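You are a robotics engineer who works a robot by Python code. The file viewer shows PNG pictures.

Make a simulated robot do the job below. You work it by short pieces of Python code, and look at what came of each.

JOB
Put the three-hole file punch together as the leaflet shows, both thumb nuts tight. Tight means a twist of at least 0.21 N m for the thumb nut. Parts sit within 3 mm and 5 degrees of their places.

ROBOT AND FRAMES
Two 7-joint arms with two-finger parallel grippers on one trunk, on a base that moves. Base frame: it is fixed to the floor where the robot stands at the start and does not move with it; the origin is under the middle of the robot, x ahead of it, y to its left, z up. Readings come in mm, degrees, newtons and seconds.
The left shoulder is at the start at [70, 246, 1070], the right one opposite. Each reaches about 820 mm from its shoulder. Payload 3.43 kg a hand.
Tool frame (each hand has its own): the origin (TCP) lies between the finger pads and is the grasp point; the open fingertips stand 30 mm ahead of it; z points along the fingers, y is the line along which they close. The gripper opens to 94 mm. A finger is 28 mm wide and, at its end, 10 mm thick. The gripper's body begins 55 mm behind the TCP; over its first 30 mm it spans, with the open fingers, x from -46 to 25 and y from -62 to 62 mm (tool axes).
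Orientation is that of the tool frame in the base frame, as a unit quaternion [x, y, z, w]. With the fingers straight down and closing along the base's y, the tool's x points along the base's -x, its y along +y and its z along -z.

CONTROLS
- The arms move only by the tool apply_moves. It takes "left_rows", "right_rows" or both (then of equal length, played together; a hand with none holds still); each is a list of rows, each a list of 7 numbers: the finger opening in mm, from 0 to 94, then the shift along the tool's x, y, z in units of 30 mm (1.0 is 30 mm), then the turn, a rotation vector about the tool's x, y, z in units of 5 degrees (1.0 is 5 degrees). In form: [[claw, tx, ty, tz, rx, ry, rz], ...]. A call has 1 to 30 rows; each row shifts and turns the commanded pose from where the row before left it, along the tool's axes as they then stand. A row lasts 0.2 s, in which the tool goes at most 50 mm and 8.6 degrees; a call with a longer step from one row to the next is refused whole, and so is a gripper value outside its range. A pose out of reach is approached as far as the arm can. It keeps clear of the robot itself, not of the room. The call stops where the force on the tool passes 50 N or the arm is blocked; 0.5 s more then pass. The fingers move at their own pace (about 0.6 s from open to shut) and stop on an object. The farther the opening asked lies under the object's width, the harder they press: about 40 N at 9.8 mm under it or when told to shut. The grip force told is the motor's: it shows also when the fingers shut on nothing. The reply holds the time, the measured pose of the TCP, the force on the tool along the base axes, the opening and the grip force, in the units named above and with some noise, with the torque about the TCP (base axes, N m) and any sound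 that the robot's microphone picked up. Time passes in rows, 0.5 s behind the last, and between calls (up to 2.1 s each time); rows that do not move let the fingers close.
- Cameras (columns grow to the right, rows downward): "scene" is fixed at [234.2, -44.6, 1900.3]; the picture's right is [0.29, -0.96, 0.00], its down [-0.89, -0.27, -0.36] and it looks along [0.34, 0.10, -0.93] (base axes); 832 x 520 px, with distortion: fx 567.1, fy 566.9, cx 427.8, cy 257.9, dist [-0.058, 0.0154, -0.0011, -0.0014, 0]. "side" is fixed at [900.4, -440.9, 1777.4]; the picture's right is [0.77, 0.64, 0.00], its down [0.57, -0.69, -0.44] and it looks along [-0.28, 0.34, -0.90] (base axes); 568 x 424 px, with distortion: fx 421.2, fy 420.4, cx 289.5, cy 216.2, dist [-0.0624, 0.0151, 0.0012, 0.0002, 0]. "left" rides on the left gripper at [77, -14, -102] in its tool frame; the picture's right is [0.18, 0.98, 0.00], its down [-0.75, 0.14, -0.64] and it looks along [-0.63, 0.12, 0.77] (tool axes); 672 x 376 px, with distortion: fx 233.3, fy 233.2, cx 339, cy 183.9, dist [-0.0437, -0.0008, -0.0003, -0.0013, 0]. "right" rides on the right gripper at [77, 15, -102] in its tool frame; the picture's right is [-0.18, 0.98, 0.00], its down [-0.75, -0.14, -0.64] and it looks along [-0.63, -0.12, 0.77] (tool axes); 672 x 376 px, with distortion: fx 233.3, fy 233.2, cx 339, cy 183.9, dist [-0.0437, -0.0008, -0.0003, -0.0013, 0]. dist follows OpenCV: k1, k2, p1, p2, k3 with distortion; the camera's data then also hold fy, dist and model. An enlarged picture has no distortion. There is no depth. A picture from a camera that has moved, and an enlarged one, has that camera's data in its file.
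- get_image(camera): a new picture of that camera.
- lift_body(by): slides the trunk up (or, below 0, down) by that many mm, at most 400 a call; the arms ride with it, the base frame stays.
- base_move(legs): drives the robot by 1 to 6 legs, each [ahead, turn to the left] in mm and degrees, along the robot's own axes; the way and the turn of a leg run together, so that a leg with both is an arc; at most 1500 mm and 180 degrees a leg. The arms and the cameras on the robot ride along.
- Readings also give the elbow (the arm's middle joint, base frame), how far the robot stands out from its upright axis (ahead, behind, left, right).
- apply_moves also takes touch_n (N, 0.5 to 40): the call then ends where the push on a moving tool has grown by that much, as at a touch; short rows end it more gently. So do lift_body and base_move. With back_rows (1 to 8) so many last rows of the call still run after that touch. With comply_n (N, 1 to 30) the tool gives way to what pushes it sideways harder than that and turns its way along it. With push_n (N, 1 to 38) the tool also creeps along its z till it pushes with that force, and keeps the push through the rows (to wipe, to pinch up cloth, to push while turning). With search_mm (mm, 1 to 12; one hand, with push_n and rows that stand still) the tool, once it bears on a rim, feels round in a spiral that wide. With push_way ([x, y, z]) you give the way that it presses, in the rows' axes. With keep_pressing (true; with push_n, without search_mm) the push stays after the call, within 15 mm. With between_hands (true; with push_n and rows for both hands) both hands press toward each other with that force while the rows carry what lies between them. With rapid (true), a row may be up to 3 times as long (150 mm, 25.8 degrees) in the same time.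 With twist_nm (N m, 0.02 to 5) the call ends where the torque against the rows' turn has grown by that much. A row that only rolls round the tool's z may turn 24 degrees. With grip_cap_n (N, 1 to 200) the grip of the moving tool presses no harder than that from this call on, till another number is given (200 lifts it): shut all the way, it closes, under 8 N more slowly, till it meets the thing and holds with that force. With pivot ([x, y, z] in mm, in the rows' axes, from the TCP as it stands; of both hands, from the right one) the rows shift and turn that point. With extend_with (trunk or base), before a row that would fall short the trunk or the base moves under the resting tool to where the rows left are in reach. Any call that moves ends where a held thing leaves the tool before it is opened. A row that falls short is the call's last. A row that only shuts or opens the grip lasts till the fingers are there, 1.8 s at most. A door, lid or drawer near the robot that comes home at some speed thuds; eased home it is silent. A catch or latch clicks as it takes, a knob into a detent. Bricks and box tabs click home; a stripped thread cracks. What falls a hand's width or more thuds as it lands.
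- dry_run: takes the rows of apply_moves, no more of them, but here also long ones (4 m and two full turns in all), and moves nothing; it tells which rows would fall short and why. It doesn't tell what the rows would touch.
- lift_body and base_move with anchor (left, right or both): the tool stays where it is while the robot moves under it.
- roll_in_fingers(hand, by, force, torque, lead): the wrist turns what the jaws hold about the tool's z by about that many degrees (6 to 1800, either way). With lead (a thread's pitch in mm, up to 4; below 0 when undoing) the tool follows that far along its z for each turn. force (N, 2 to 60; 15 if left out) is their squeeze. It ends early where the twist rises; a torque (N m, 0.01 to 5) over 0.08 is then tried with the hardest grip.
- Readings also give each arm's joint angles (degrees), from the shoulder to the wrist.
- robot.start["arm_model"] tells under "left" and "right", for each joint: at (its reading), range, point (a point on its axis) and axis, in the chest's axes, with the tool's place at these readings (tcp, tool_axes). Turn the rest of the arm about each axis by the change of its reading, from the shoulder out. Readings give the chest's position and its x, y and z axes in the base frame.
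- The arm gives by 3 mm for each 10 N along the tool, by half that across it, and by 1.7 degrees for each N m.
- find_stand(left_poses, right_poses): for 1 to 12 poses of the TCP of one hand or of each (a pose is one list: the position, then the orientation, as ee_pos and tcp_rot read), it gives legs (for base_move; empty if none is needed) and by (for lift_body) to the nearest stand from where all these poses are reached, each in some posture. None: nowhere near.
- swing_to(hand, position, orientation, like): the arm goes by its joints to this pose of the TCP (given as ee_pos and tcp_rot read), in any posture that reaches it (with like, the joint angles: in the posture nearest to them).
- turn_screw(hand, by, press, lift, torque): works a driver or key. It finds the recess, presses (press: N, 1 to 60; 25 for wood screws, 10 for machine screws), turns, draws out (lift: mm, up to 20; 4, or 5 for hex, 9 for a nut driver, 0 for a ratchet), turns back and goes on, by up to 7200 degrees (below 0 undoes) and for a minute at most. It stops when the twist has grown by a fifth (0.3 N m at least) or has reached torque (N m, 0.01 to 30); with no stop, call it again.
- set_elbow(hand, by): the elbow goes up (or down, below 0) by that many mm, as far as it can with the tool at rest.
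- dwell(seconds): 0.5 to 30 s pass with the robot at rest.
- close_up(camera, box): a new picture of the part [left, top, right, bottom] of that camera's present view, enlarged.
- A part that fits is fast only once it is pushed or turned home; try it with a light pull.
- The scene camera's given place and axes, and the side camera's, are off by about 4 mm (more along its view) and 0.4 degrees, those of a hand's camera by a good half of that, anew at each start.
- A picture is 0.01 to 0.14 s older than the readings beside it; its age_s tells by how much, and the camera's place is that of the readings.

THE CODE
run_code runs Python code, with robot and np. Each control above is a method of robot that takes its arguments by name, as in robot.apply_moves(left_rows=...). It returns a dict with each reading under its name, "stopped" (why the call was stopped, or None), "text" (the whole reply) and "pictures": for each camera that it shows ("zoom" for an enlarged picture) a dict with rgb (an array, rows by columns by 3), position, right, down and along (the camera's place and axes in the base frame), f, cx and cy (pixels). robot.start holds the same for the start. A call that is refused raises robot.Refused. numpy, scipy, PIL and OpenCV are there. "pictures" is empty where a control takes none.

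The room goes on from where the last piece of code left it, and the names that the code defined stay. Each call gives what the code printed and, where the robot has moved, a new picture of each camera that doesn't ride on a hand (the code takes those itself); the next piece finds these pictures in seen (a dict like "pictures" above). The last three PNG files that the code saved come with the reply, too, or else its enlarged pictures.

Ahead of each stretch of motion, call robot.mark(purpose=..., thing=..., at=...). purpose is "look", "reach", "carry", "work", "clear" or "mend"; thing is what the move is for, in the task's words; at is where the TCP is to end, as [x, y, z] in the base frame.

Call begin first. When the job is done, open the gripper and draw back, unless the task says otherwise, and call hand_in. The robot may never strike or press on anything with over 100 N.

Request:
begin()

```text
The code runs in /workdir/runs/start0.
time: 0.0
left_ee_pos: [475.8, 54.2, 1171.0]
left_tcp_rot: [0.0, 1.0, 0.0, 0.0]
left_force: [-0.7, 0.3, 0.0]
left_ft_torque: [-0.01, -0.02, -0.02]
left_width: 94.2
left_grip_force: 0.0
left_joint angles: [148.7, 11.9, 55.3, 74.2, 6.9, -116.3, 84.9]
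left_elbow: [235.4, 283.1, 1309.2]
right_ee_pos: [354.6, -232.1, 1113.3]
right_tcp_rot: [0.0, 1.0, 0.001, 0.001]
right_force: [-0.8, 0.7, -0.1]
right_ft_torque: [0.0, 0.0, 0.02]
right_width: 93.9
right_grip_force: 0.0
right_joint angles: [168.6, 55.3, 46.1, 119.4, -4.7, -118.8, 90.1]
right_elbow: [125.4, -472.0, 1244.4]
trunk travel left (down, up): [-650.0, 190.0]
robot x, y, heading: [1.5, -2.7, 0.0]
stands out: [529.0, 272.0, 361.0, 550.0]
chest position: [-0.0, 0.1, 1069.1]
chest axes: [[1.0, 0.0, -0.0001], [0.0, 1.0, 0.0001], [0.0001, -0.0001, 1.0]]
at 0 s; pictures: scene, side
```

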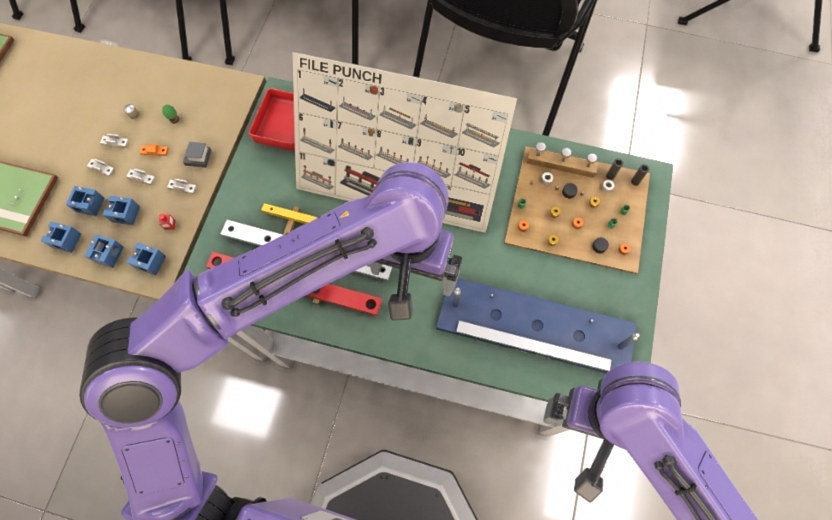

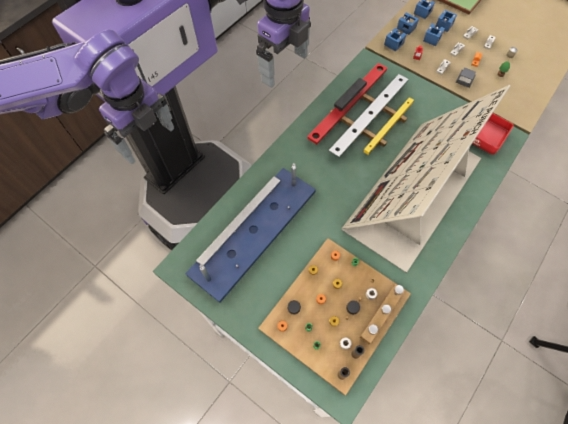

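```python
from PIL import Image
import cv2, os
def save(rgb,name,scale=1):
    im=Image.fromarray(np.asarray(rgb).astype(np.uint8))
    if scale!=1: im=im.resize((int(im.width*scale),int(im.height*scale)),Image.LANCZOS)
    im.save(name)
print(robot.start.keys())
print(robot.start['arm_model'])
r=robot.close_up(camera='scene',box=[285,45,525,240]); z=r['pictures']['zoom']; print(z['rgb'].shape, {k:v for k,v in z.items() if k!='rgb'}); save(z['rgb'],'a.png')
r=robot.close_up(camera='scene',box=[495,130,665,280]); z=r['pictures']['zoom']; save(z['rgb'],'b.png')
r=robot.get_image(camera='left'); z=r['pictures']['left']; save(z['rgb'],'c.png',2); print({k:v for k,v in z.items() if k!='rgb'})
```

```text
dict_keys(['stopped', 'text', 'time', 'left_ee_pos', 'left_tcp_rot', 'left_force', 'left_ft_torque', 'left_width', 'left_grip_force', 'left_joint angles', 'left_elbow', 'right_ee_pos', 'right_tcp_rot', 'right_force', 'right_ft_torque', 'right_width', 'right_grip_force', 'right_joint angles', 'right_elbow', 'trunk travel left (down, up)', 'robot x, y, heading', 'stands out', 'chest position', 'chest axes', 'pictures', 'arm_model'])
{'left': {'at': [148.73, 11.89, 55.26, 74.15, 6.93, -116.34, 84.91], 'range': [[-66.0, 170.0], [-23.0, 147.0], [-147.0, 147.0], [2.0, 144.0], [-164.0, 164.0], [-164.0, 164.0], [-172.0, 172.0]], 'point': [[69.9, 177.2, 0.1], [69.9, 246.4, 0.1], [114.0, 264.3, 72.7], [234.0, 282.2, 237.8], [317.9, 217.8, 271.7], [475.2, 54.7, 290.6], [475.2, 54.7, 235.6]], 'axis': [[0.0, -1.0, 0.0001], [-0.8548, 0.0001, 0.519], [-0.5079, -0.2061, -0.8364], [0.6414, 0.5576, -0.5269], [-0.6918, 0.7173, -0.0831], [-0.8628, -0.0769, 0.4997], [-0.0005, 0.0004, 1.0]], 'slides': [False, False, False, False, False, False, False], 'tcp': [475.3, 54.6, 100.6], 'tool_axes': [[-1.0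, -0.0004, -0.0005], [-0.0004, 1.0, -0.0004], [0.0005, -0.0004, -1.0]]}, 'right': {'at': [168.56, 55.33, 46.13, 119.43, -4.74, -118.77, 90.14], 'range': [[-66.0, 170.0], [-23.0, 147.0], [-147.0, 147.0], [2.0, 144.0], [-164.0, 164.0], [-164.0, 164.0], [-172.0, 172.0]], 'point': [[69.9, -177.0, 0.1], [69.9, -246.2, 0.1], [79.7, -317.6, 48.5], [126.1, -472.1, 174.7], [209.0, -405.9, 207.7], [354.2, -232.7, 233.3], [354.3, -232.7, 178.3]], 'axis': [[0.0, -1.0, 0.0001], [0.9802, 0.0, -0.1981], [0.1127, -0.8223, 0.5577], [-0.5937, 0.3943, 0.7014], [0.6386, 0.7613, 0.1125], [0.8668, 0.0037, -0.4987], [0.0017, 0.0009, -1.0]], 'slides': [False, False, False, False, False, False, False], 'tcp': [354.6, -232.6, 43.3], 'tool_axes': [[-1.0, -0.0013, -0.0017], [-0.0013, 1.0, 0.0009], [0.0017, 0.0009, -1.0]]}}
(518, 832, 3) {'position': array([ 234.2,  -44.6, 1900.3]), 'right': array([ 0.288 , -0.9576,  0.    ]), 'down': array([-0.8949, -0.2691, -0.356 ]), 'along': array([ 0.3409,  0.1025, -0.9345]), 'f': 1491.3, 'cx': 476.1, 'cy': 565.3, 'age_s': 0.023}
{'position': array([ 399.5,   41.3, 1271.2]), 'right': array([-1.859e-01,  9.825e-01,  7.000e-04]), 'down': array([0.7528, 0.1419, 0.6428]), 'along': array([ 0.6315,  0.1201, -0.766 ]), 'f': 233.3, 'cx': 339.0, 'cy': 183.9, 'fy': 233.2, 'dist': array([-0.0437, -0.0008, -0.0003, -0.0013,  0.    ]), 'model': 'radial', 'age_s': 0.048}
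at 0 s; pictures: a.png, b.png, c.png
```

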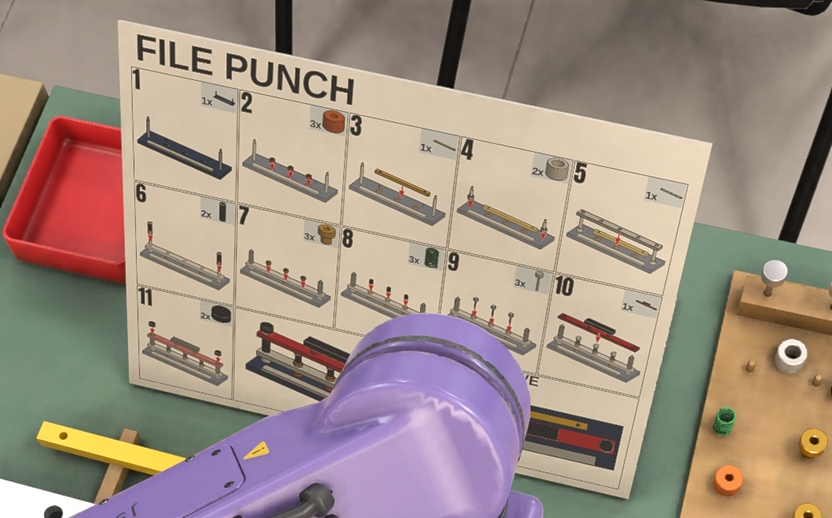

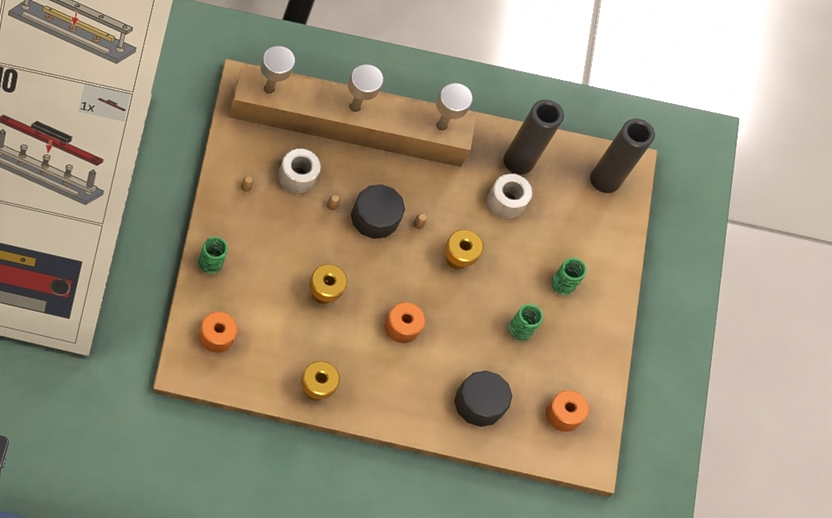

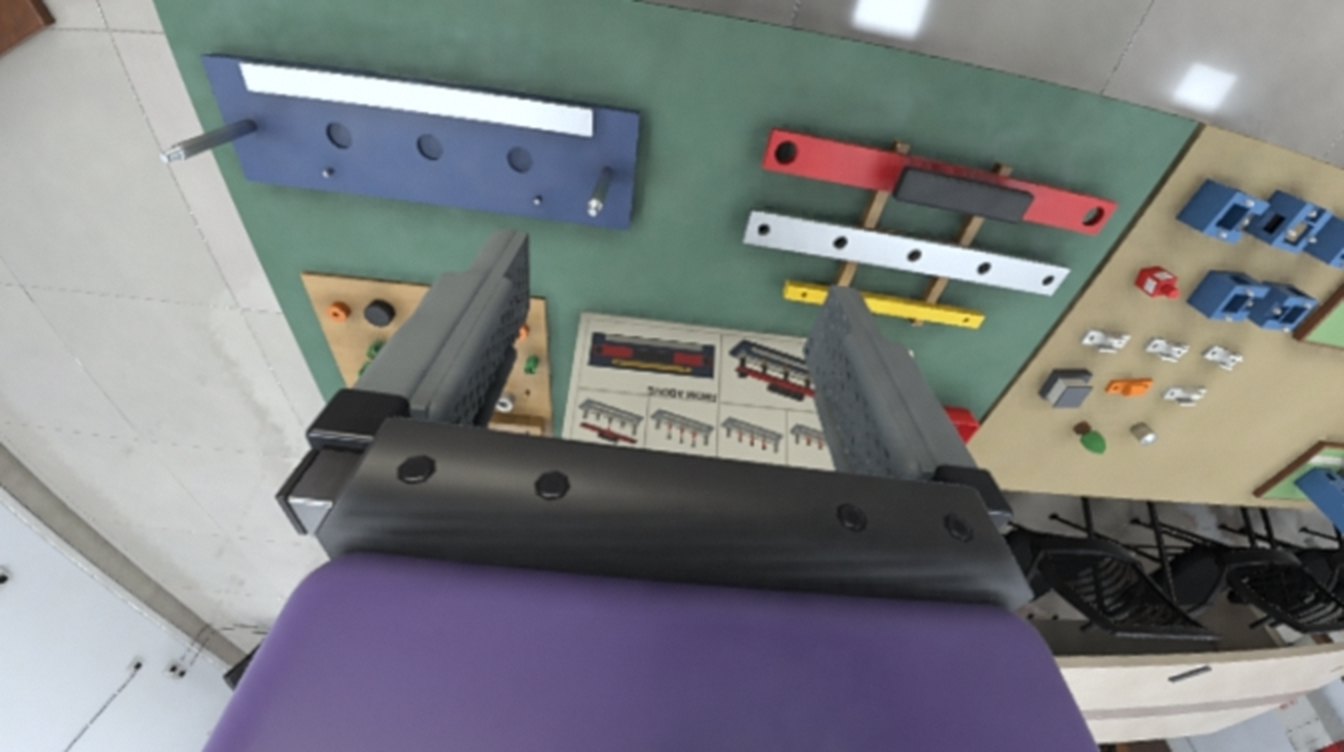

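```python
def zoom(cam,box,name=None):
    r=robot.close_up(camera=cam,box=box); z=r['pictures']['zoom']
    if name: save(z['rgb'],name)
    return z
zoom('scene',[292,65,392,130],'a.png');zoom('scene',[370,78,470,143],'b.png');zoom('scene',[425,95,515,190],'c.png')
```

```text
at 0 s; pictures: a.png, b.png, c.png
```

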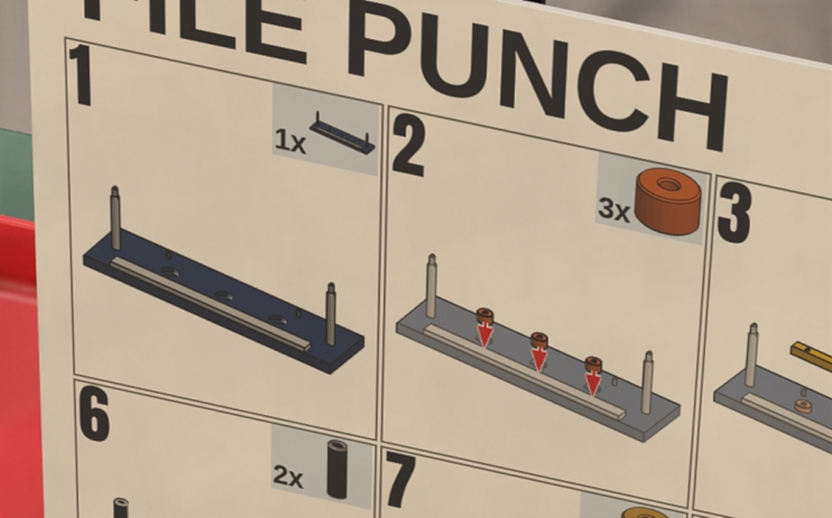

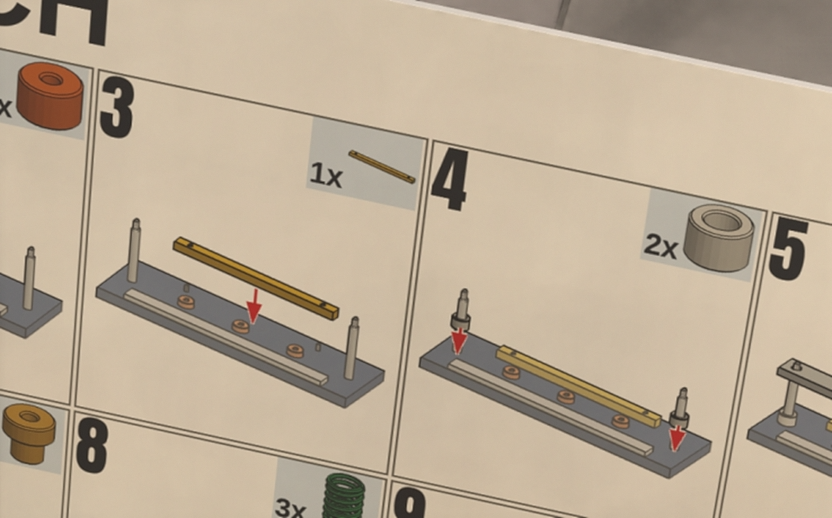

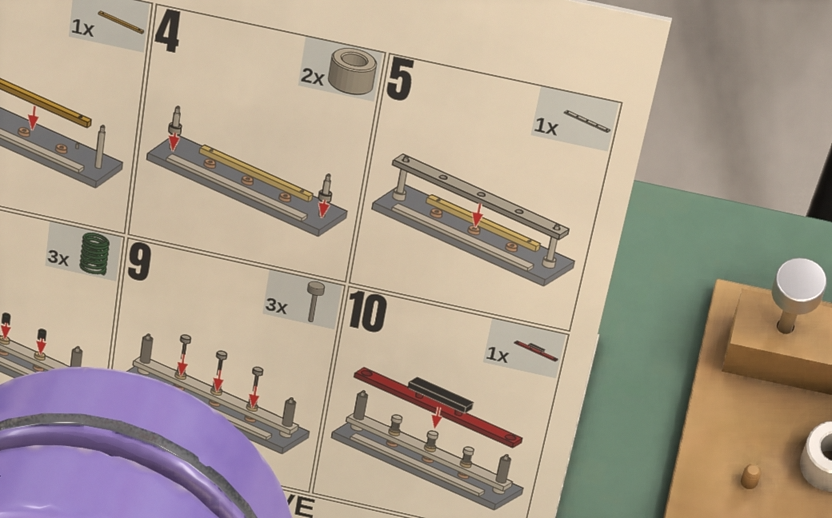

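```python
zoom('scene',[292,108,392,200],'a.png');zoom('scene',[365,120,465,185],'b.png');zoom('left',[280,150,420,240],'c.png')
```

```text
at 0 s; pictures: a.png, b.png, c.png
```

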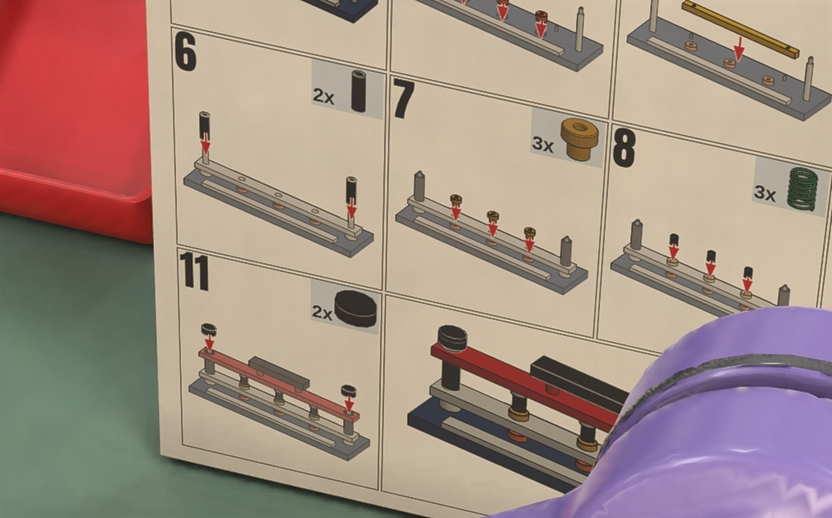

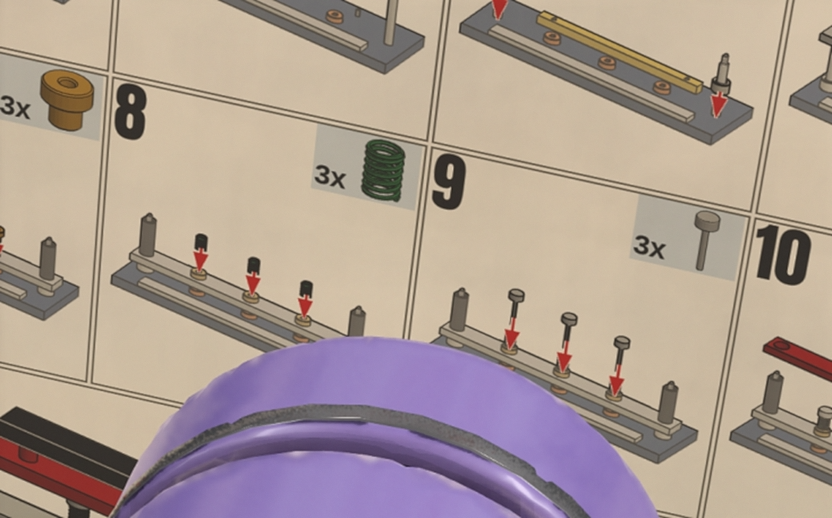

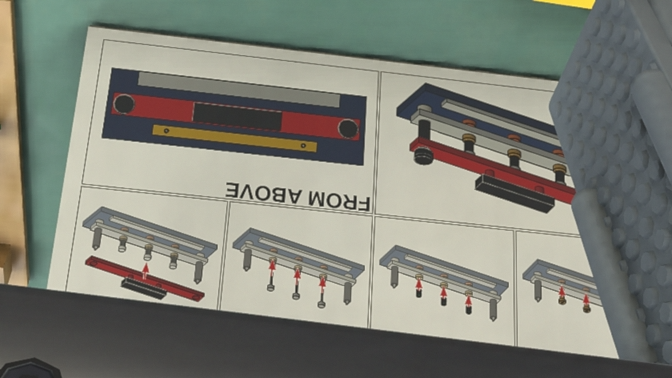

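```python
zoom('left',[290,160,365,200],'a.png');zoom('left',[365,55,565,170],'b.png');zoom('left',[70,15,330,125],'c.png')
```

```text
at 0 s; pictures: a.png, b.png, c.png
```

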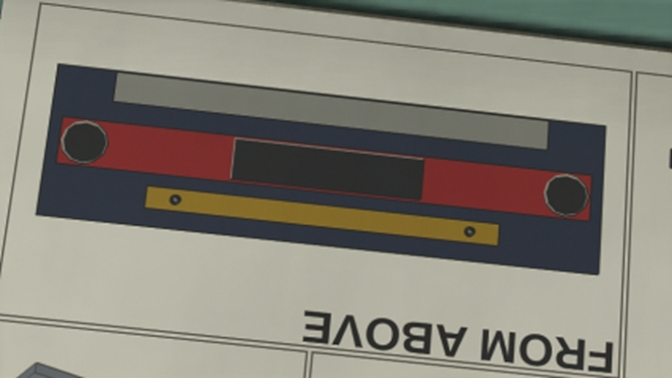

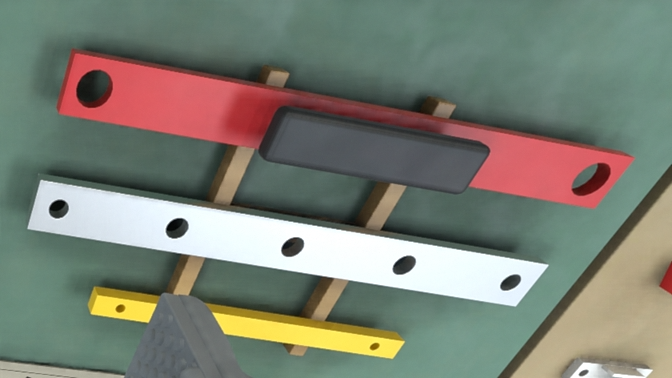

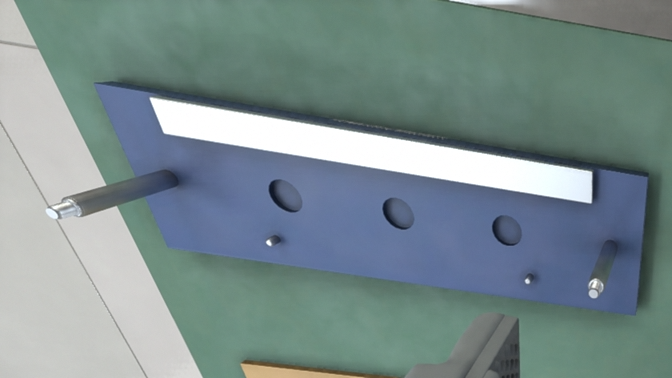

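```python
zoom('side',[295,55,425,165],'a.png');zoom('side',[175,155,325,305],'b.png');zoom('side',[250,230,420,400],'c.png')
```

```text
at 0 s; pictures: a.png, b.png, c.png
```

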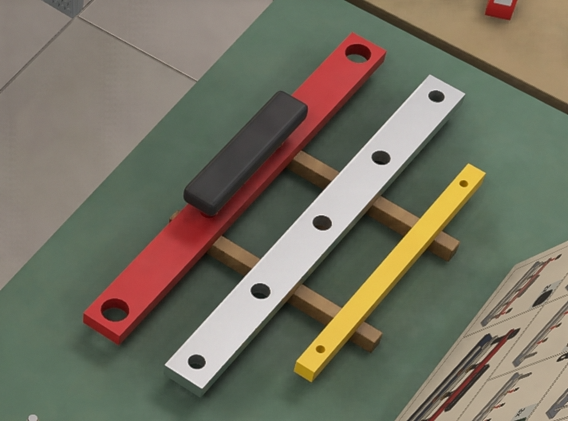

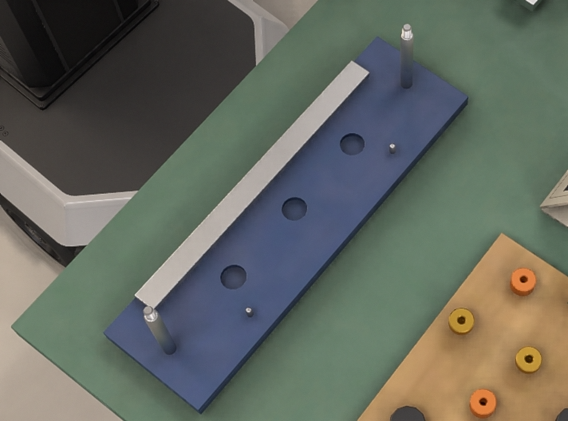

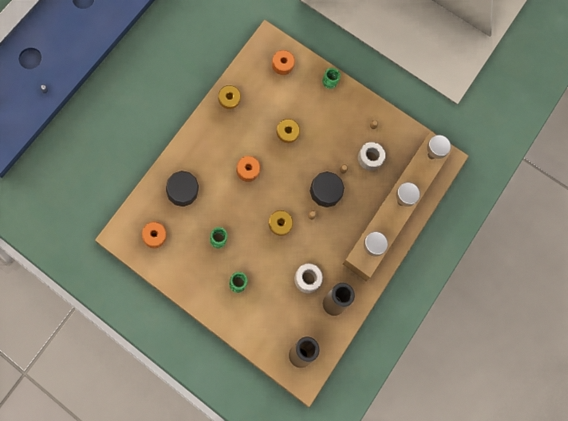

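```python
r=robot.get_image(camera='right'); z=r['pictures']['right']; save(z['rgb'],'a.png',2); print({k:v for k,v in z.items() if k!='rgb'})
zoom('scene',[430,265,650,385],'b.png');zoom('scene',[195,190,405,325],'c.png')
```

```text
{'position': array([ 278.3, -218.6, 1214.6]), 'right': array([1.837e-01, 9.830e-01, 3.000e-04]), 'down': array([ 0.7533, -0.141 ,  0.6424]), 'along': array([ 0.6316, -0.1178, -0.7663]), 'f': 233.3, 'cx': 339.0, 'cy': 183.9, 'fy': 233.2, 'dist': array([-0.0437, -0.0008, -0.0003, -0.0013,  0.    ]), 'model': 'radial', 'age_s': 0.039}
at 0 s; pictures: a.png, b.png, c.png
```

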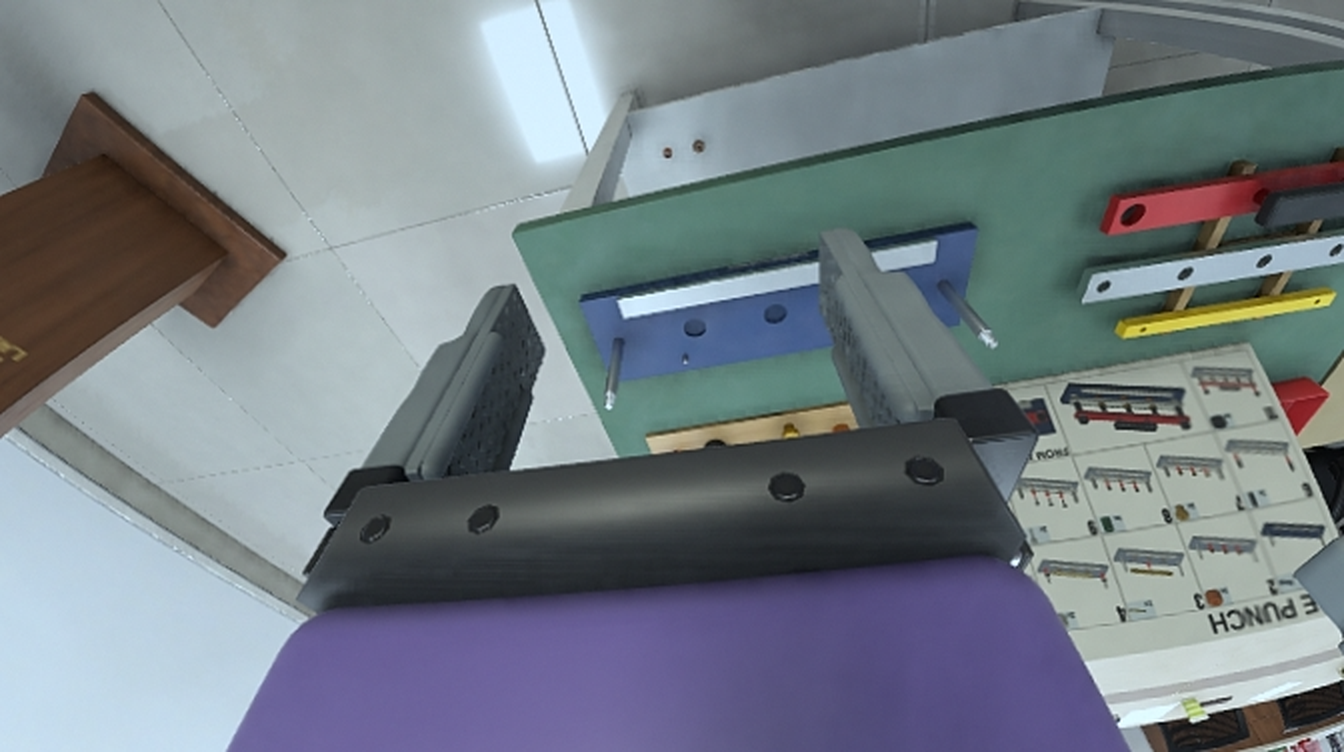

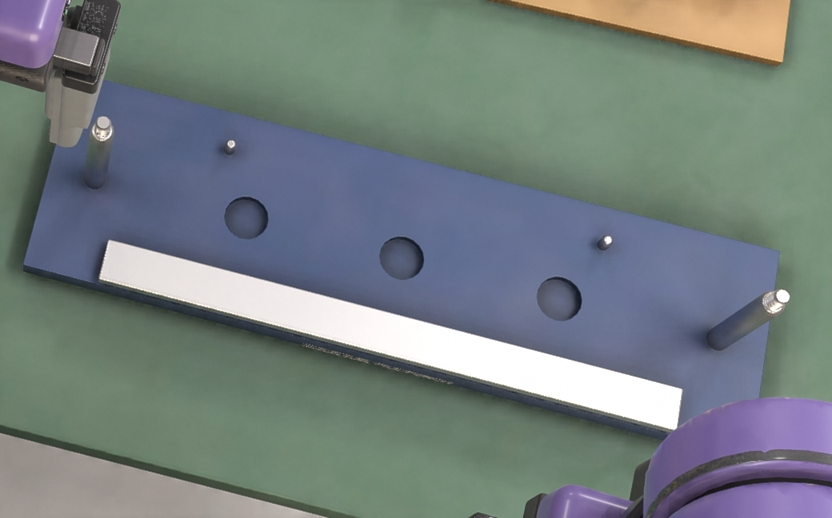

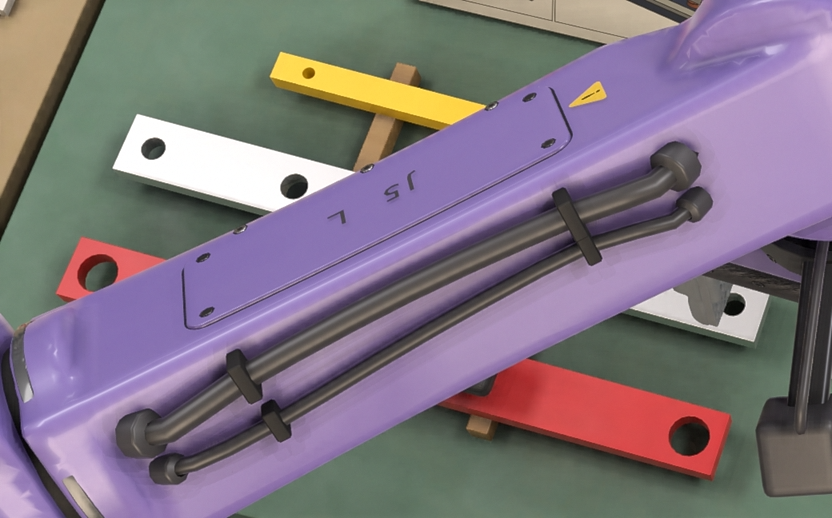

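```python
from scipy.spatial.transform import Rotation as Rot
from scipy.optimize import least_squares
np.set_printoptions(precision=2,suppress=True,linewidth=160)
def camR(p):
    R=np.array([p['right'],p['down'],p['along']],float).T
    U,S,Vt=np.linalg.svd(R); return U@Vt
def Kof(p): return np.array([[p['f'],0,p['cx']],[0,p.get('fy',p['f']),p['cy']],[0,0,1.]])
def ray(p,u,v):
    if 'dist' in p:
        xy=cv2.undistortPoints(np.array([[[u,v]]],float),Kof(p),np.array(p['dist'],float))[0,0]
    else: xy=np.array([(u-p['cx'])/p['f'],(v-p['cy'])/p.get('fy',p['f'])])
    d=camR(p)@np.array([xy[0],xy[1],1.]); return np.array(p['position'],float),d/np.linalg.norm(d)
def proj(p,X):
    X=np.atleast_2d(np.array(X,float)); c=(X-np.array(p['position']))@camR(p)
    x=c[:,0]/c[:,2];y=c[:,1]/c[:,2]
    if 'dist' in p:
        k1,k2,p1,p2,k3=p['dist'];r2=x*x+y*y;g=1+k1*r2+k2*r2*r2+k3*r2**3
        x,y=x*g+2*p1*x*y+p2*(r2+2*x*x),y*g+p1*(r2+2*y*y)+2*p2*x*y
    return np.stack([p['f']*x+p['cx'],p.get('fy',p['f'])*y+p['cy']],1)
def atz(p,u,v,z):
    o,d=ray(p,u,v); return o+d*(z-o[2])/d[2]
def tri(obs):
    A=np.zeros((3,3));b=np.zeros(3);rs=[]
    for p,u,v in obs:
        o,d=ray(p,u,v);M=np.eye(3)-np.outer(d,d);A+=M;b+=M@o;rs.append((o,M))
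    X=np.linalg.solve(A,b); return X,np.array([np.linalg.norm(M@(X-o)) for o,M in rs])
Z={}
Z['sc_base']=zoom('scene',[430,265,650,385]);Z['si_base']=zoom('side',[175,155,325,305]);Z['l_base']=zoom('left',[70,15,330,125])
Z['sc_tray']=zoom('scene',[495,130,665,280]);Z['si_tray']=zoom('side',[250,230,420,400])
Z['si_bars']=zoom('side',[295,55,425,165]);Z['l_bars']=zoom('left',[365,55,565,170]);Z['sc_bars']=zoom('scene',[195,190,405,325])
for n,a,b,c in [('recL',(246,218),(352,144),(507,230)),('recM',(401.5,258),(294,209),(398,213)),('recR',(559,299),(233,277),(285.5,195.5)),
  ('postL',(103,123),(407,28),(594,293)),('postR',(782,296),(149,311),(53,213)),('pinL',(231,144),(392,146),(527,280)),('pinR',(608,240),(248,311),(269,242))]:
    print(n,*tri([(Z['sc_base'],*a),(Z['si_base'],*b),(Z['l_base'],*c)]),tri([(Z['sc_base'],*a),(Z['si_base'],*b)])[0])
for n,a,b in [('die1',(219,328),(283.5,60.5)),('die2',(407,319),(248.5,167.5)),('die3',(570,407.5),(154,234)),('bush1',(321.5,377),(229.5,96)),('bush2',(329.5,281),(288.5,130)),('bush3',(465.5,245),(280.5,222.5)),
 ('spr1',(214,247),(332,75)),('spr2',(530,314),(218.5,237)),('spr3',(573,268),(238,282)),('sp1',(301,164),(372.5,154)),('sp2',(513,188),(308.5,278)),('sl1',(547,113),(343,294)),('sl2',(638,132),(307.5,349)),
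 ('pin1',(279,61),(439.5,146)),('pin2',(367,79),(408.5,194)),('pin3',(456,98),(376,243.5)),('nut1',(380,208),(327,188.5)),('nut2',(486,395),(181.5,187.5)),('c1',(154,388),(265,20)),('c2',(613,491),(96,240))]:
    print(n,*tri([(Z['sc_tray'],*a),(Z['si_tray'],*b)]))
for n,a,b,c in [('redL',(98,273),(358,53),(591,179)),('redR',(689,436),(115,309),(94,89)),('whL',(153,149),(436.5,96.5),(511,282)),('whR',(735,304),(197,362),(58.5,209)),('yeL',(308,73),(463.5,183.5),(374.5,346.5))]:
    print(n,*tri([(Z['sc_bars'],*a),(Z['si_bars'],*b),(Z['l_bars'],*c)]))
print(tri([(Z['si_bars'],320,349),(Z['l_bars'],120.5,308.5)]))
```

```text
recL [550.66 -82.83 822.11] [5.97 1.72 4.68] [550.98 -86.2  829.13]
recM [ 553.59 -165.72  820.77] [6.19 2.22 4.78] [ 553.6  -168.56  828.73]
recR [ 556.31 -248.42  819.95] [6.62 2.77 5.03] [ 555.97 -250.64  828.69]
postL [548.31  -1.41 918.48] [5.12 1.01 4.41] [548.83  -4.97 923.7 ]
postR [ 559.92 -330.67  915.21] [6.5  3.36 4.54] [ 559.4  -331.8   923.21]
pinL [583.8  -65.09 832.85] [5.84 1.61 4.61] [584.15 -68.58 839.99]
pinR [ 591.06 -264.72  829.73] [6.66 2.82 5.14] [ 590.53 -266.86  838.98]
die1 [751.72 -93.95 834.88] [2.6 2.6]
die2 [ 790.51 -200.81  834.99] [3.25 3.25]
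die3 [ 761.92 -304.5   834.46] [3.68 3.68]
bush1 [ 734.79 -158.93  842.09] [2.86 2.86]
bush2 [ 798.27 -150.    841.94] [3.19 3.19]
bush3 [ 844.92 -224.18  843.36] [2.97 2.97]
spr1 [798.5  -78.78 844.16] [1.9 1.9]
spr2 [ 810.06 -269.97  843.66] [2.68 2.68]
spr3 [ 847.75 -289.55  843.84] [2.62 2.62]
sp1 [ 872.76 -117.    839.7 ] [2.45 2.45]
sp2 [ 893.61 -246.02  840.09] [2.36 2.36]
sl1 [ 923.49 -247.72  883.44] [3.06 3.06]
sl2 [ 926.33 -302.02  883.37] [3.25 3.25]
pin1 [915.88 -85.92 878.2 ] [2.65 2.65]
pin2 [ 918.78 -140.03  878.3 ] [2.65 2.65]
pin3 [ 921.12 -194.14  878.72] [2.95 2.95]
nut1 [ 858.78 -170.14  836.63] [2.92 2.92]
nut2 [ 754.55 -255.47  835.9 ] [3.12 3.12]
c1 [708.61 -65.97 820.99] [2.84 2.84]
c2 [ 722.59 -340.87  821.67] [3.69 3.69]
redL [491.38 478.66 837.76] [2.19 2.45 2.71]
redR [497.64 154.54 836.52] [3.78 1.37 3.22]
whL [565.29 481.23 836.32] [2.94 2.39 3.3 ]
whR [572.17 155.93 834.96] [5.   1.53 4.36]
yeL [630.78 418.59 837.2 ] [3.39 2.07 3.47]
(array([634.17, 226.37, 831.68]), array([0.18, 0.18]))
at 0 s; pictures: 025_zoom.png, 026_zoom.png, 027_zoom.png
```

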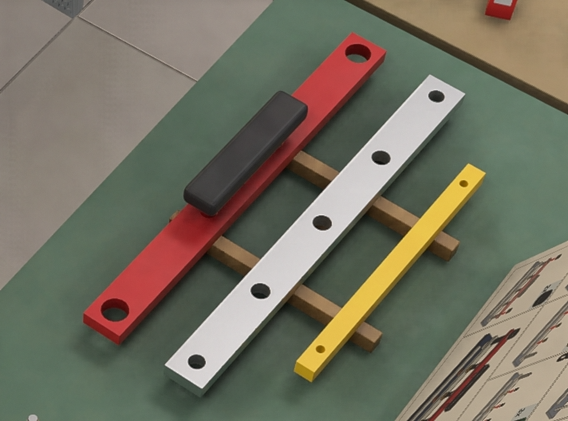

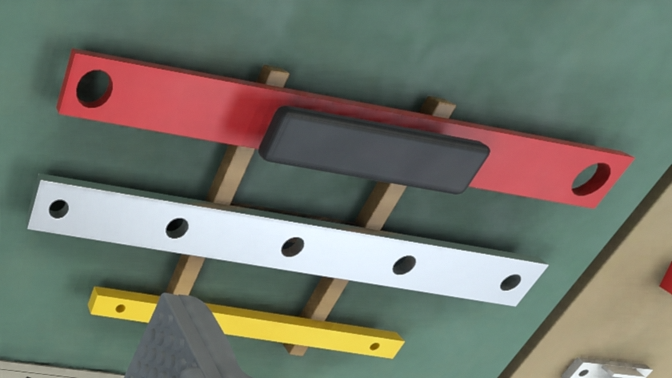

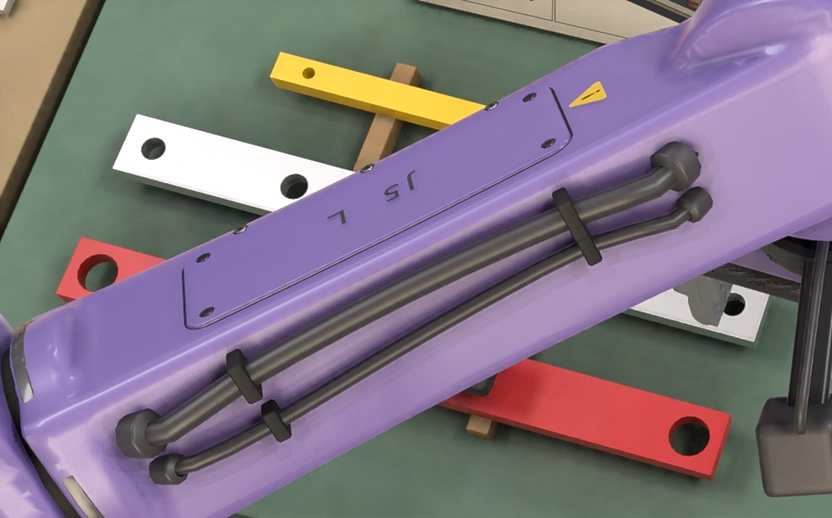

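```python
import inspect
print([m for m in dir(robot) if not m.startswith('_')])
for i in range(5):
    r=robot.get_image(camera='right'); z=r['pictures']['right']
    print(z['position'],z['along']*1000,z['right']*1000, r.get('right_ee_pos'), r.get('right_tcp_rot'), r.get('time'))
print(r['text'])
r=robot.close_up(camera='right',box=[290,100,402,163]); print(r['text']); print({k:v for k,v in r['pictures']['zoom'].items() if k!='rgb'})
sc=robot.get_image(camera='scene')['pictures']['scene']; si=robot.get_image(camera='side')['pictures']['side']
print('base front',tri([(sc,385,452),(si,243,160)]), atz(sc,385,452,200),atz(sc,385,452,300))
for n,a,b in [('leaf TR',(517,98),(396,222)),('leaf TL',(293,53),(510,85)),('leaf BR',(486,232),(343,229)),('tableFR',(650,397),(153,271))]:
    print(n,tri([(sc,*a),(si,*b)]))
```

```text
['Refused', 'start']
[ 278.3 -218.6 1214.6] [ 631.6 -117.8 -766.3] [183.7 983.    0.3] None None None
[ 278.3 -218.6 1214.6] [ 631.6 -117.8 -766.3] [183.7 983.    0.3] None None None
[ 278.3 -218.6 1214.6] [ 631.6 -117.8 -766.3] [183.7 983.    0.3] None None None
[ 278.3 -218.6 1214.6] [ 631.6 -117.8 -766.3] [183.7 983.    0.3] None None None
[ 278.3 -218.6 1214.6] [ 631.6 -117.8 -766.3] [183.7 983.    0.3] None None None
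taken
5.93 times; it has an f, cx and cy of its own
{'position': array([ 278.3, -218.6, 1214.6]), 'right': array([0.18, 0.98, 0.  ]), 'down': array([ 0.75, -0.14,  0.64]), 'along': array([ 0.63, -0.12, -0.77]), 'f': 1382.4, 'cx': 293.6, 'cy': 501.7, 'age_s': 0.039}
base front (array([253.82,  69.07, 574.18]), array([12.47, 12.47])) [250.6   87.73 200.  ] [249.64  79.94 300.  ]
leaf TR (array([ 848.01,  -35.97, 1078.44]), array([22.65, 22.65]))
leaf TL (array([ 848.5 ,  397.43, 1075.58]), array([1.38, 1.38]))
leaf BR (array([721.22, -22.09, 818.99]), array([3.91, 3.91]))
tableFR (array([ 466.37, -397.11,  869.45]), array([5.05, 5.05]))
at 0 s; pictures: 033_zoom.png
```

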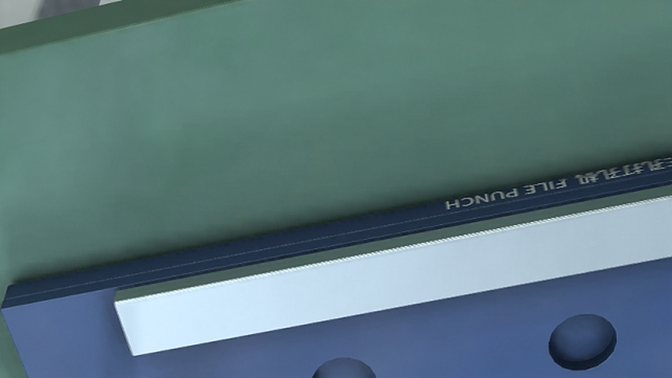

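```python
from scipy import ndimage as ndi
SIZE={'scene':(832,520),'side':(568,424),'left':(672,376),'right':(672,376)}
def zoomat(cam,X,zf=6,full=None):
    full=full or robot.get_image(camera=cam)['pictures'][cam]
    u,v=proj(full,X)[0];W,H=SIZE[cam];w,h=W/zf,H/zf
    l=min(max(u-w/2,0),W-w);t=min(max(v-h/2,0),H-h)
    z=robot.close_up(camera=cam,box=[int(round(l)),int(round(t)),int(round(l+w)),int(round(t+h))])['pictures']['zoom']
    z['cam']=cam; return z
def ortho(p,X,half=20,s=8):
    n=int(2*half*s);g=(np.arange(n)-(n-1)/2)/s
    # image up = +x, image right = -y
    yy,xx=np.meshgrid(-g,-g)
    P=np.stack([X[0]+xx,X[1]+yy,np.full_like(xx,X[2])],-1).reshape(-1,3)
    uv=proj(p,P).reshape(n,n,2).astype(np.float32)
    return cv2.remap(np.asarray(p['rgb']).astype(np.uint8),uv[...,0],uv[...,1],cv2.INTER_CUBIC)
def o2w(X,n,s,c,r): return np.array([X[0]-(r-(n-1)/2)/s,X[1]-(c-(n-1)/2)/s,X[2]])
def fitcirc(p,X,r0,dr=1.0,srch=6,s=8,half=None,ang=None,sig=1.2):
    half=half or r0+srch+4
    im=ortho(p,X,half,s);n=im.shape[0];f=im.astype(np.float32)
    f=np.sqrt(f+4)
    gx=ndi.gaussian_filter(f,(sig,sig,0),order=(0,1,0));gy=ndi.gaussian_filter(f,(sig,sig,0),order=(1,0,0))
    th=np.linspace(0,2*np.pi,72,endpoint=False) if ang is None else np.radians(np.linspace(ang[0],ang[1],60))
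    cs,sn=np.cos(th),np.sin(th)
    def score(c,r,R):
        x=(c[...,None]+R[...,None]*cs);y=(r[...,None]+R[...,None]*sn)
        sh=x.shape;x=x.reshape(-1,len(th)).astype(np.float32);y=y.reshape(-1,len(th)).astype(np.float32)
        out=[]
        for i in range(0,len(x),30000):
            a=cv2.remap(gx,x[i:i+30000],y[i:i+30000],cv2.INTER_LINEAR);b=cv2.remap(gy,x[i:i+30000],y[i:i+30000],cv2.INTER_LINEAR)
            g=np.linalg.norm(a*cs[None,:,None]+b*sn[None,:,None],axis=2);t=np.linalg.norm(-a*sn[None,:,None]+b*cs[None,:,None],axis=2)
            out.append(np.sqrt(np.maximum(g-0.7*t,0)+1e-3).mean(1))
        return np.concatenate(out).reshape(sh[:-1])
    m=(n-1)/2
    c,r,R=np.meshgrid(m+np.arange(-srch*s,srch*s+1,2.),m+np.arange(-srch*s,srch*s+1,2.),np.arange((r0-dr)*s,(r0+dr)*s+.1,2.),indexing='ij')
    S=score(c,r,R);i=np.unravel_index(S.argmax(),S.shape);c0,r1,R0=c[i],r[i],R[i]
    d=np.arange(-2,2.01,.25);c,r,R=np.meshgrid(c0+d,r1+d,R0+(d if dr>0 else np.zeros(1)),indexing='ij')
    S=score(c,r,R);i=np.unravel_index(S.argmax(),S.shape);c0,r1,R0=c[i],r[i],R[i]
    W=o2w(X,n,s,c0,r1);vis=im.copy()
    for t in np.linspace(0,2*np.pi,24,endpoint=False): cv2.circle(vis,(int(round(c0+R0*np.cos(t))),int(round(r1+R0*np.sin(t)))),1,(255,0,255),-1)
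    cv2.drawMarker(vis,(int(round(c0)),int(round(r1))),(0,255,255),cv2.MARKER_CROSS,9,1)
    return dict(W=W,r=R0/s,uv=proj(p,W)[0],vis=vis,score=S.max(),p={k:v for k,v in p.items() if k!='rgb'})
def mosaic(items,name,cols=6,sz=200):
    rows=(len(items)+cols-1)//cols;M=np.zeros((rows*sz,cols*sz,3),np.uint8)
    for k,(t,im) in enumerate(items):
        a=cv2.resize(im,(sz,sz),interpolation=cv2.INTER_AREA);cv2.putText(a,t,(3,13),cv2.FONT_HERSHEY_SIMPLEX,.45,(255,255,0),1)
        M[k//cols*sz:(k//cols+1)*sz,k%cols*sz:(k%cols+1)*sz]=a
    save(M,name)
FULL={c:robot.get_image(camera=c)['pictures'][c] for c in SIZE}
F0={'recL':([550.7,-82.8,822],10.5,['scene','side','left']),'recM':([553.6,-165.7,821],10.5,['scene','side','left','right']),'recR':([556.3,-248.4,820],10.5,['scene','side','left','right']),
'redL':([491.4,478.7,837],9.5,['scene','side','left']),'redR':([497.6,154.5,836],9.5,['scene','side','left','right']),
'whL':([565.3,481.2,836],6.3,['scene','side','left']),'whR':([572.2,156,835],6.3,['scene','side','left','right']),
'wh1':([567,400,836],6.5,['scene','side','left','right']),'wh2':([569,318,836],6.5,['side','left','right']),'wh3':([570.5,237,835],6.5,['side','left','right']),
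'yeL':([630.8,418.6,837],3.2,['scene','side','left','right']),'yeR':([635,222,835],3.2,['side','left','right'])}
OBS=[];items=[]
for n,(X,r0,cams) in F0.items():
    for c in cams:
        z=zoomat(c,X,full=FULL[c]);f=fitcirc(z,X,r0,dr=1.25,srch=9)
        f['name']=n;f['cam']=c;OBS.append(f);items.append((n+' '+c,f['vis']));print(n,c,f['W'],round(f['r'],2),round(f['score'],2))
mosaic(items,'a.png',cols=8,sz=170)
```

```text
recL scene [551.79 -88.71 822.  ] 11.47 0.98
recL side [549.58 -81.11 822.  ] 11.38 0.86
recL left [550.64 -78.14 822.  ] 11.38 0.91
recM scene [ 554.51 -171.73  821.  ] 11.53 0.94
recM side [ 552.1  -163.48  821.  ] 11.38 0.88
recM left [ 553.73 -160.36  821.  ] 11.44 0.88
recM right [ 551.1  -170.04  821.  ] 11.38 1.06
recR scene [ 557.21 -254.99  820.  ] 11.56 0.95
recR side [ 554.52 -245.78  820.  ] 11.38 0.9
recR left [ 556.99 -242.84  820.  ] 11.44 0.88
recR right [ 554.33 -252.46  820.  ] 11.44 1.02
redL scene [492.74 477.32 837.  ] 10.59 1.0
redL side [491.62 482.11 837.  ] 10.41 0.84
redL left [488.9  478.73 837.  ] 10.38 0.96
redR scene [498.26 150.84 836.  ] 10.56 1.16
redR side [498.73 155.09 836.  ] 10.47 0.98
redR left [496.38 157.66 836.  ] 10.38 1.14
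redR right [493.35 145.25 836.  ] 9.25 0.5
whL scene [567.42 478.98 836.  ] 6.42 1.47
whL side [565.61 484.45 836.  ] 6.3 1.2
whL left [562.17 481.14 836.  ] 6.27 1.25
whR scene [573.08 152.09 835.  ] 6.33 1.19
whR side [572.54 157.28 835.  ] 6.36 1.34
whR left [569.67 159.59 835.  ] 6.24 1.46
whR right [566.79 146.75 835.  ] 6.83 0.81
wh1 scene [568.62 397.81 836.  ] 7.31 1.55
wh1 side [567.53 402.91 836.  ] 7.22 1.25
wh1 left [564.06 401.34 836.  ] 7.19 1.35
wh1 right [570.62 397.19 836.  ] 7.72 0.52
wh2 side [569.22 320.38 836.  ] 7.19 1.28
wh2 left [565.78 320.19 836.  ] 7.16 1.4
wh2 right [574.   312.09 836.  ] 5.91 0.42
wh3 side [570.78 238.72 835.  ] 7.22 1.31
wh3 left [567.94 239.59 835.  ] 7.12 1.47
wh3 right [564.41 227.75 835.  ] 5.34 0.49
yeL scene [632.96 415.63 837.  ] 3.39 1.3
yeL side [631.49 421.16 837.  ] 3.26 1.08
yeL left [627.05 419.13 837.  ] 3.23 1.15
yeL right [630.8  420.91 837.  ] 1.7 0.46
yeR side [635.06 223.78 835.  ] 3.32 1.15
yeR left [632.19 224.78 835.  ] 3.29 1.18
yeR right [629.44 212.78 835.  ] 2.11 0.52
at 0 s; pictures: a.png
```

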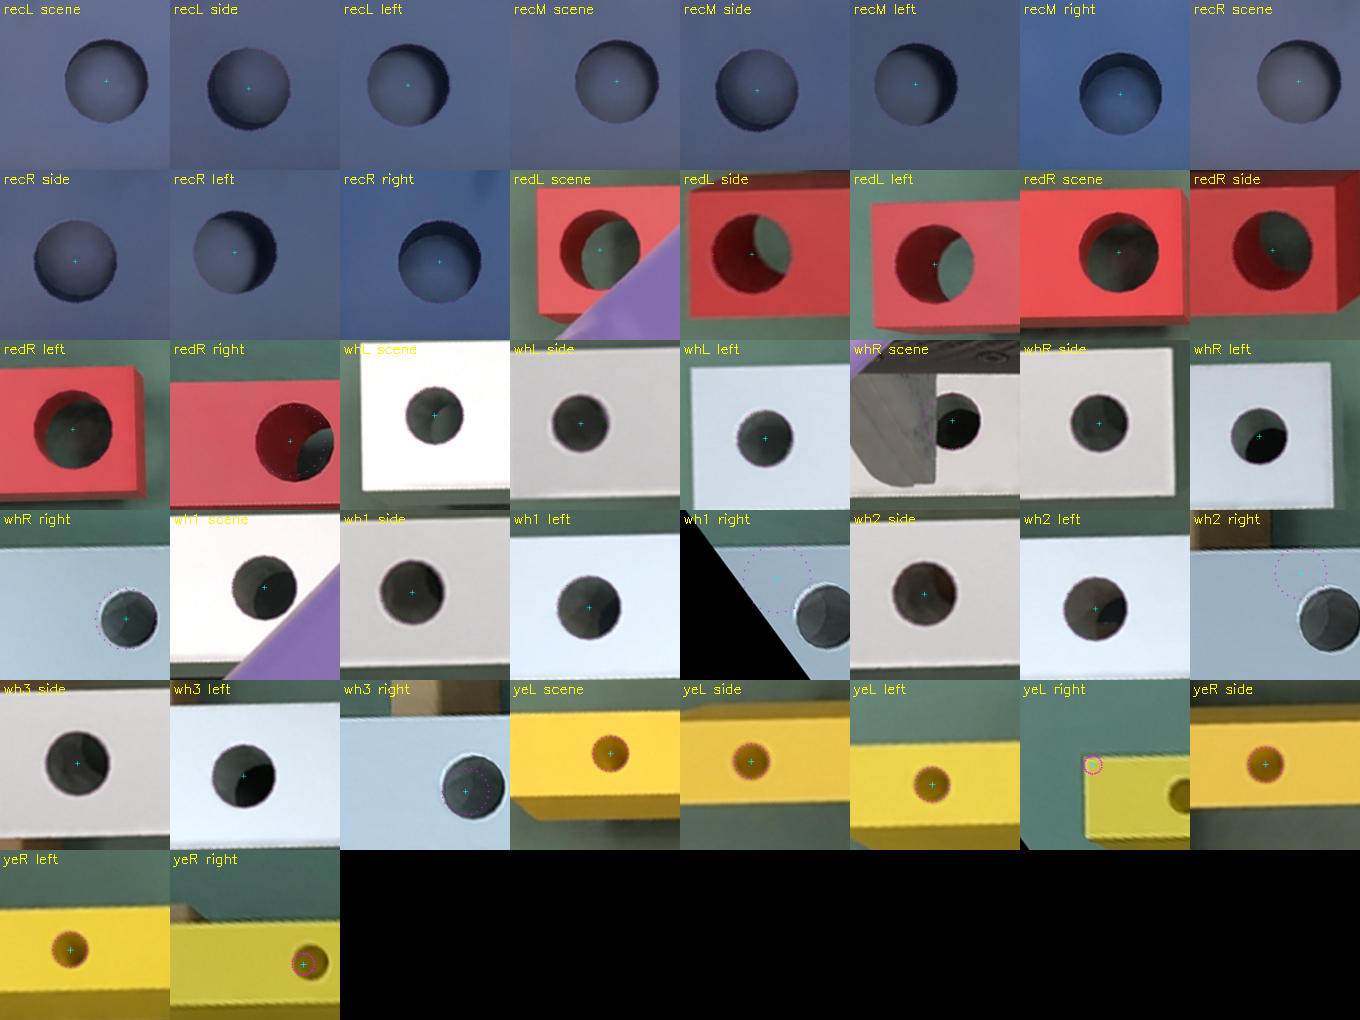

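```python
OBS=[o for o in OBS if not (o['cam']=='right' and not o['name'].startswith('rec'))]
items=[]
def add(n,c,X,r0,dr=1.0,srch=5,**k):
    z=zoomat(c,X,full=FULL[c]);f=fitcirc(z,np.array(X,float),r0,dr=dr,srch=srch,**k)
    f['name']=n;f['cam']=c;OBS.append(f);items.append((n+' '+c,f['vis']));print(n,c,f['W'],round(f['r'],2),round(f['score'],2));return f
for n,X,r in [('redR',[497,153,829],10.5),('whR',[571,154,828],6.3),('wh2',[568,318,828],7.2),('wh3',[570,236,828],7.2),('yeR',[634,222,828],3.3)]:
    add(n,'right',X,r,dr=.5,srch=8)
T0={'die1':((219,328),(283.5,60.5),11,830),'die2':((407,319),(248.5,167.5),11,830),'die3':((570,407.5),(154,234),11,830),'bush1':((321.5,377),(229.5,96),11,837),'bush2':((329.5,281),(288.5,130),11,837),'bush3':((465.5,245),(280.5,222.5),11,837),
 'sp1':((301,164),(372.5,154),12,835),'sp2':((513,188),(308.5,278),12,835),'sl1':((547,113),(343,294),9.5,878),'sl2':((638,132),(307.5,349),9.5,878),
 'pin1':((279,61),(439.5,146),9.5,873),'pin2':((367,79),(408.5,194),9.5,873),'pin3':((456,98),(376,243.5),9.5,873),'nut1':((380,208),(327,188.5),16,832),'nut2':((486,395),(181.5,187.5),16,832)}
for n,(a,b,r,z) in T0.items():
    add(n,'scene',atz(Z['sc_tray'],*a,z),r,dr=1.25,srch=2);add(n,'side',atz(Z['si_tray'],*b,z),r,dr=1.25,srch=2)
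mosaic(items,'a.png',cols=8,sz=170)
```

```text
redR right [497.03 150.81 829.  ] 10.59 1.28
whR right [571.88 152.69 828.  ] 6.46 1.39
wh2 right [569.25 316.31 828.  ] 7.32 1.44
wh3 right [570.5  234.06 828.  ] 7.32 1.4
yeR right [636.41 219.31 828.  ] 3.39 1.23
die1 scene [752.42 -96.32 830.  ] 10.94 0.68
die1 side [752.26 -89.84 830.  ] 10.62 0.64
die2 scene [ 791.36 -203.97  830.  ] 10.91 0.68
die2 side [ 791.36 -196.78  830.  ] 10.56 0.65
die3 scene [ 762.35 -308.74  830.  ] 10.97 0.68
die3 side [ 762.8  -300.54  830.  ] 10.84 0.64
bush1 scene [ 734.98 -161.72  837.  ] 10.94 0.81
bush1 side [ 735.28 -154.96  837.  ] 10.53 0.73
bush2 scene [ 799.41 -152.62  837.  ] 10.97 0.8
bush2 side [ 799.13 -145.86  837.  ] 10.56 0.76
bush3 scene [ 846.34 -227.28  837.  ] 10.72 0.77
bush3 side [ 845.98 -219.91  837.  ] 10.56 0.72
sp1 scene [ 873.14 -119.5   835.  ] 11.91 1.04
sp1 side [ 874.08 -113.23  835.  ] 11.84 1.06
sp2 scene [ 893.58 -248.94  835.  ] 11.91 1.07
sp2 side [ 894.74 -241.67  835.  ] 11.84 1.05
sl1 scene [ 924.91 -251.5   878.  ] 9.88 0.73
sl1 side [ 925.42 -244.28  878.  ] 9.78 0.81
sl2 scene [ 927.48 -306.1   878.  ] 9.88 0.74
sl2 side [ 928.22 -298.38  878.  ] 9.75 0.93
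pin1 scene [918.58 -87.71 873.  ] 9.66 1.1
pin1 side [917.09 -80.66 873.  ] 9.53 1.1
pin2 scene [ 921.19 -142.39  873.  ] 9.62 1.1
pin2 side [ 919.89 -135.    873.  ] 9.53 1.1
pin3 scene [ 923.88 -197.12  873.  ] 9.62 1.11
pin3 side [ 922.67 -189.44  873.  ] 9.53 1.1
nut1 scene [ 861.34 -172.82  832.  ] 14.88 0.77
nut1 side [ 859.99 -164.47  832.  ] 14.56 0.72
nut2 scene [ 755.54 -259.02  832.  ] 14.81 0.83
nut2 side [ 755.21 -250.65  832.  ] 14.59 0.72
at 0 s; pictures: a.png
```

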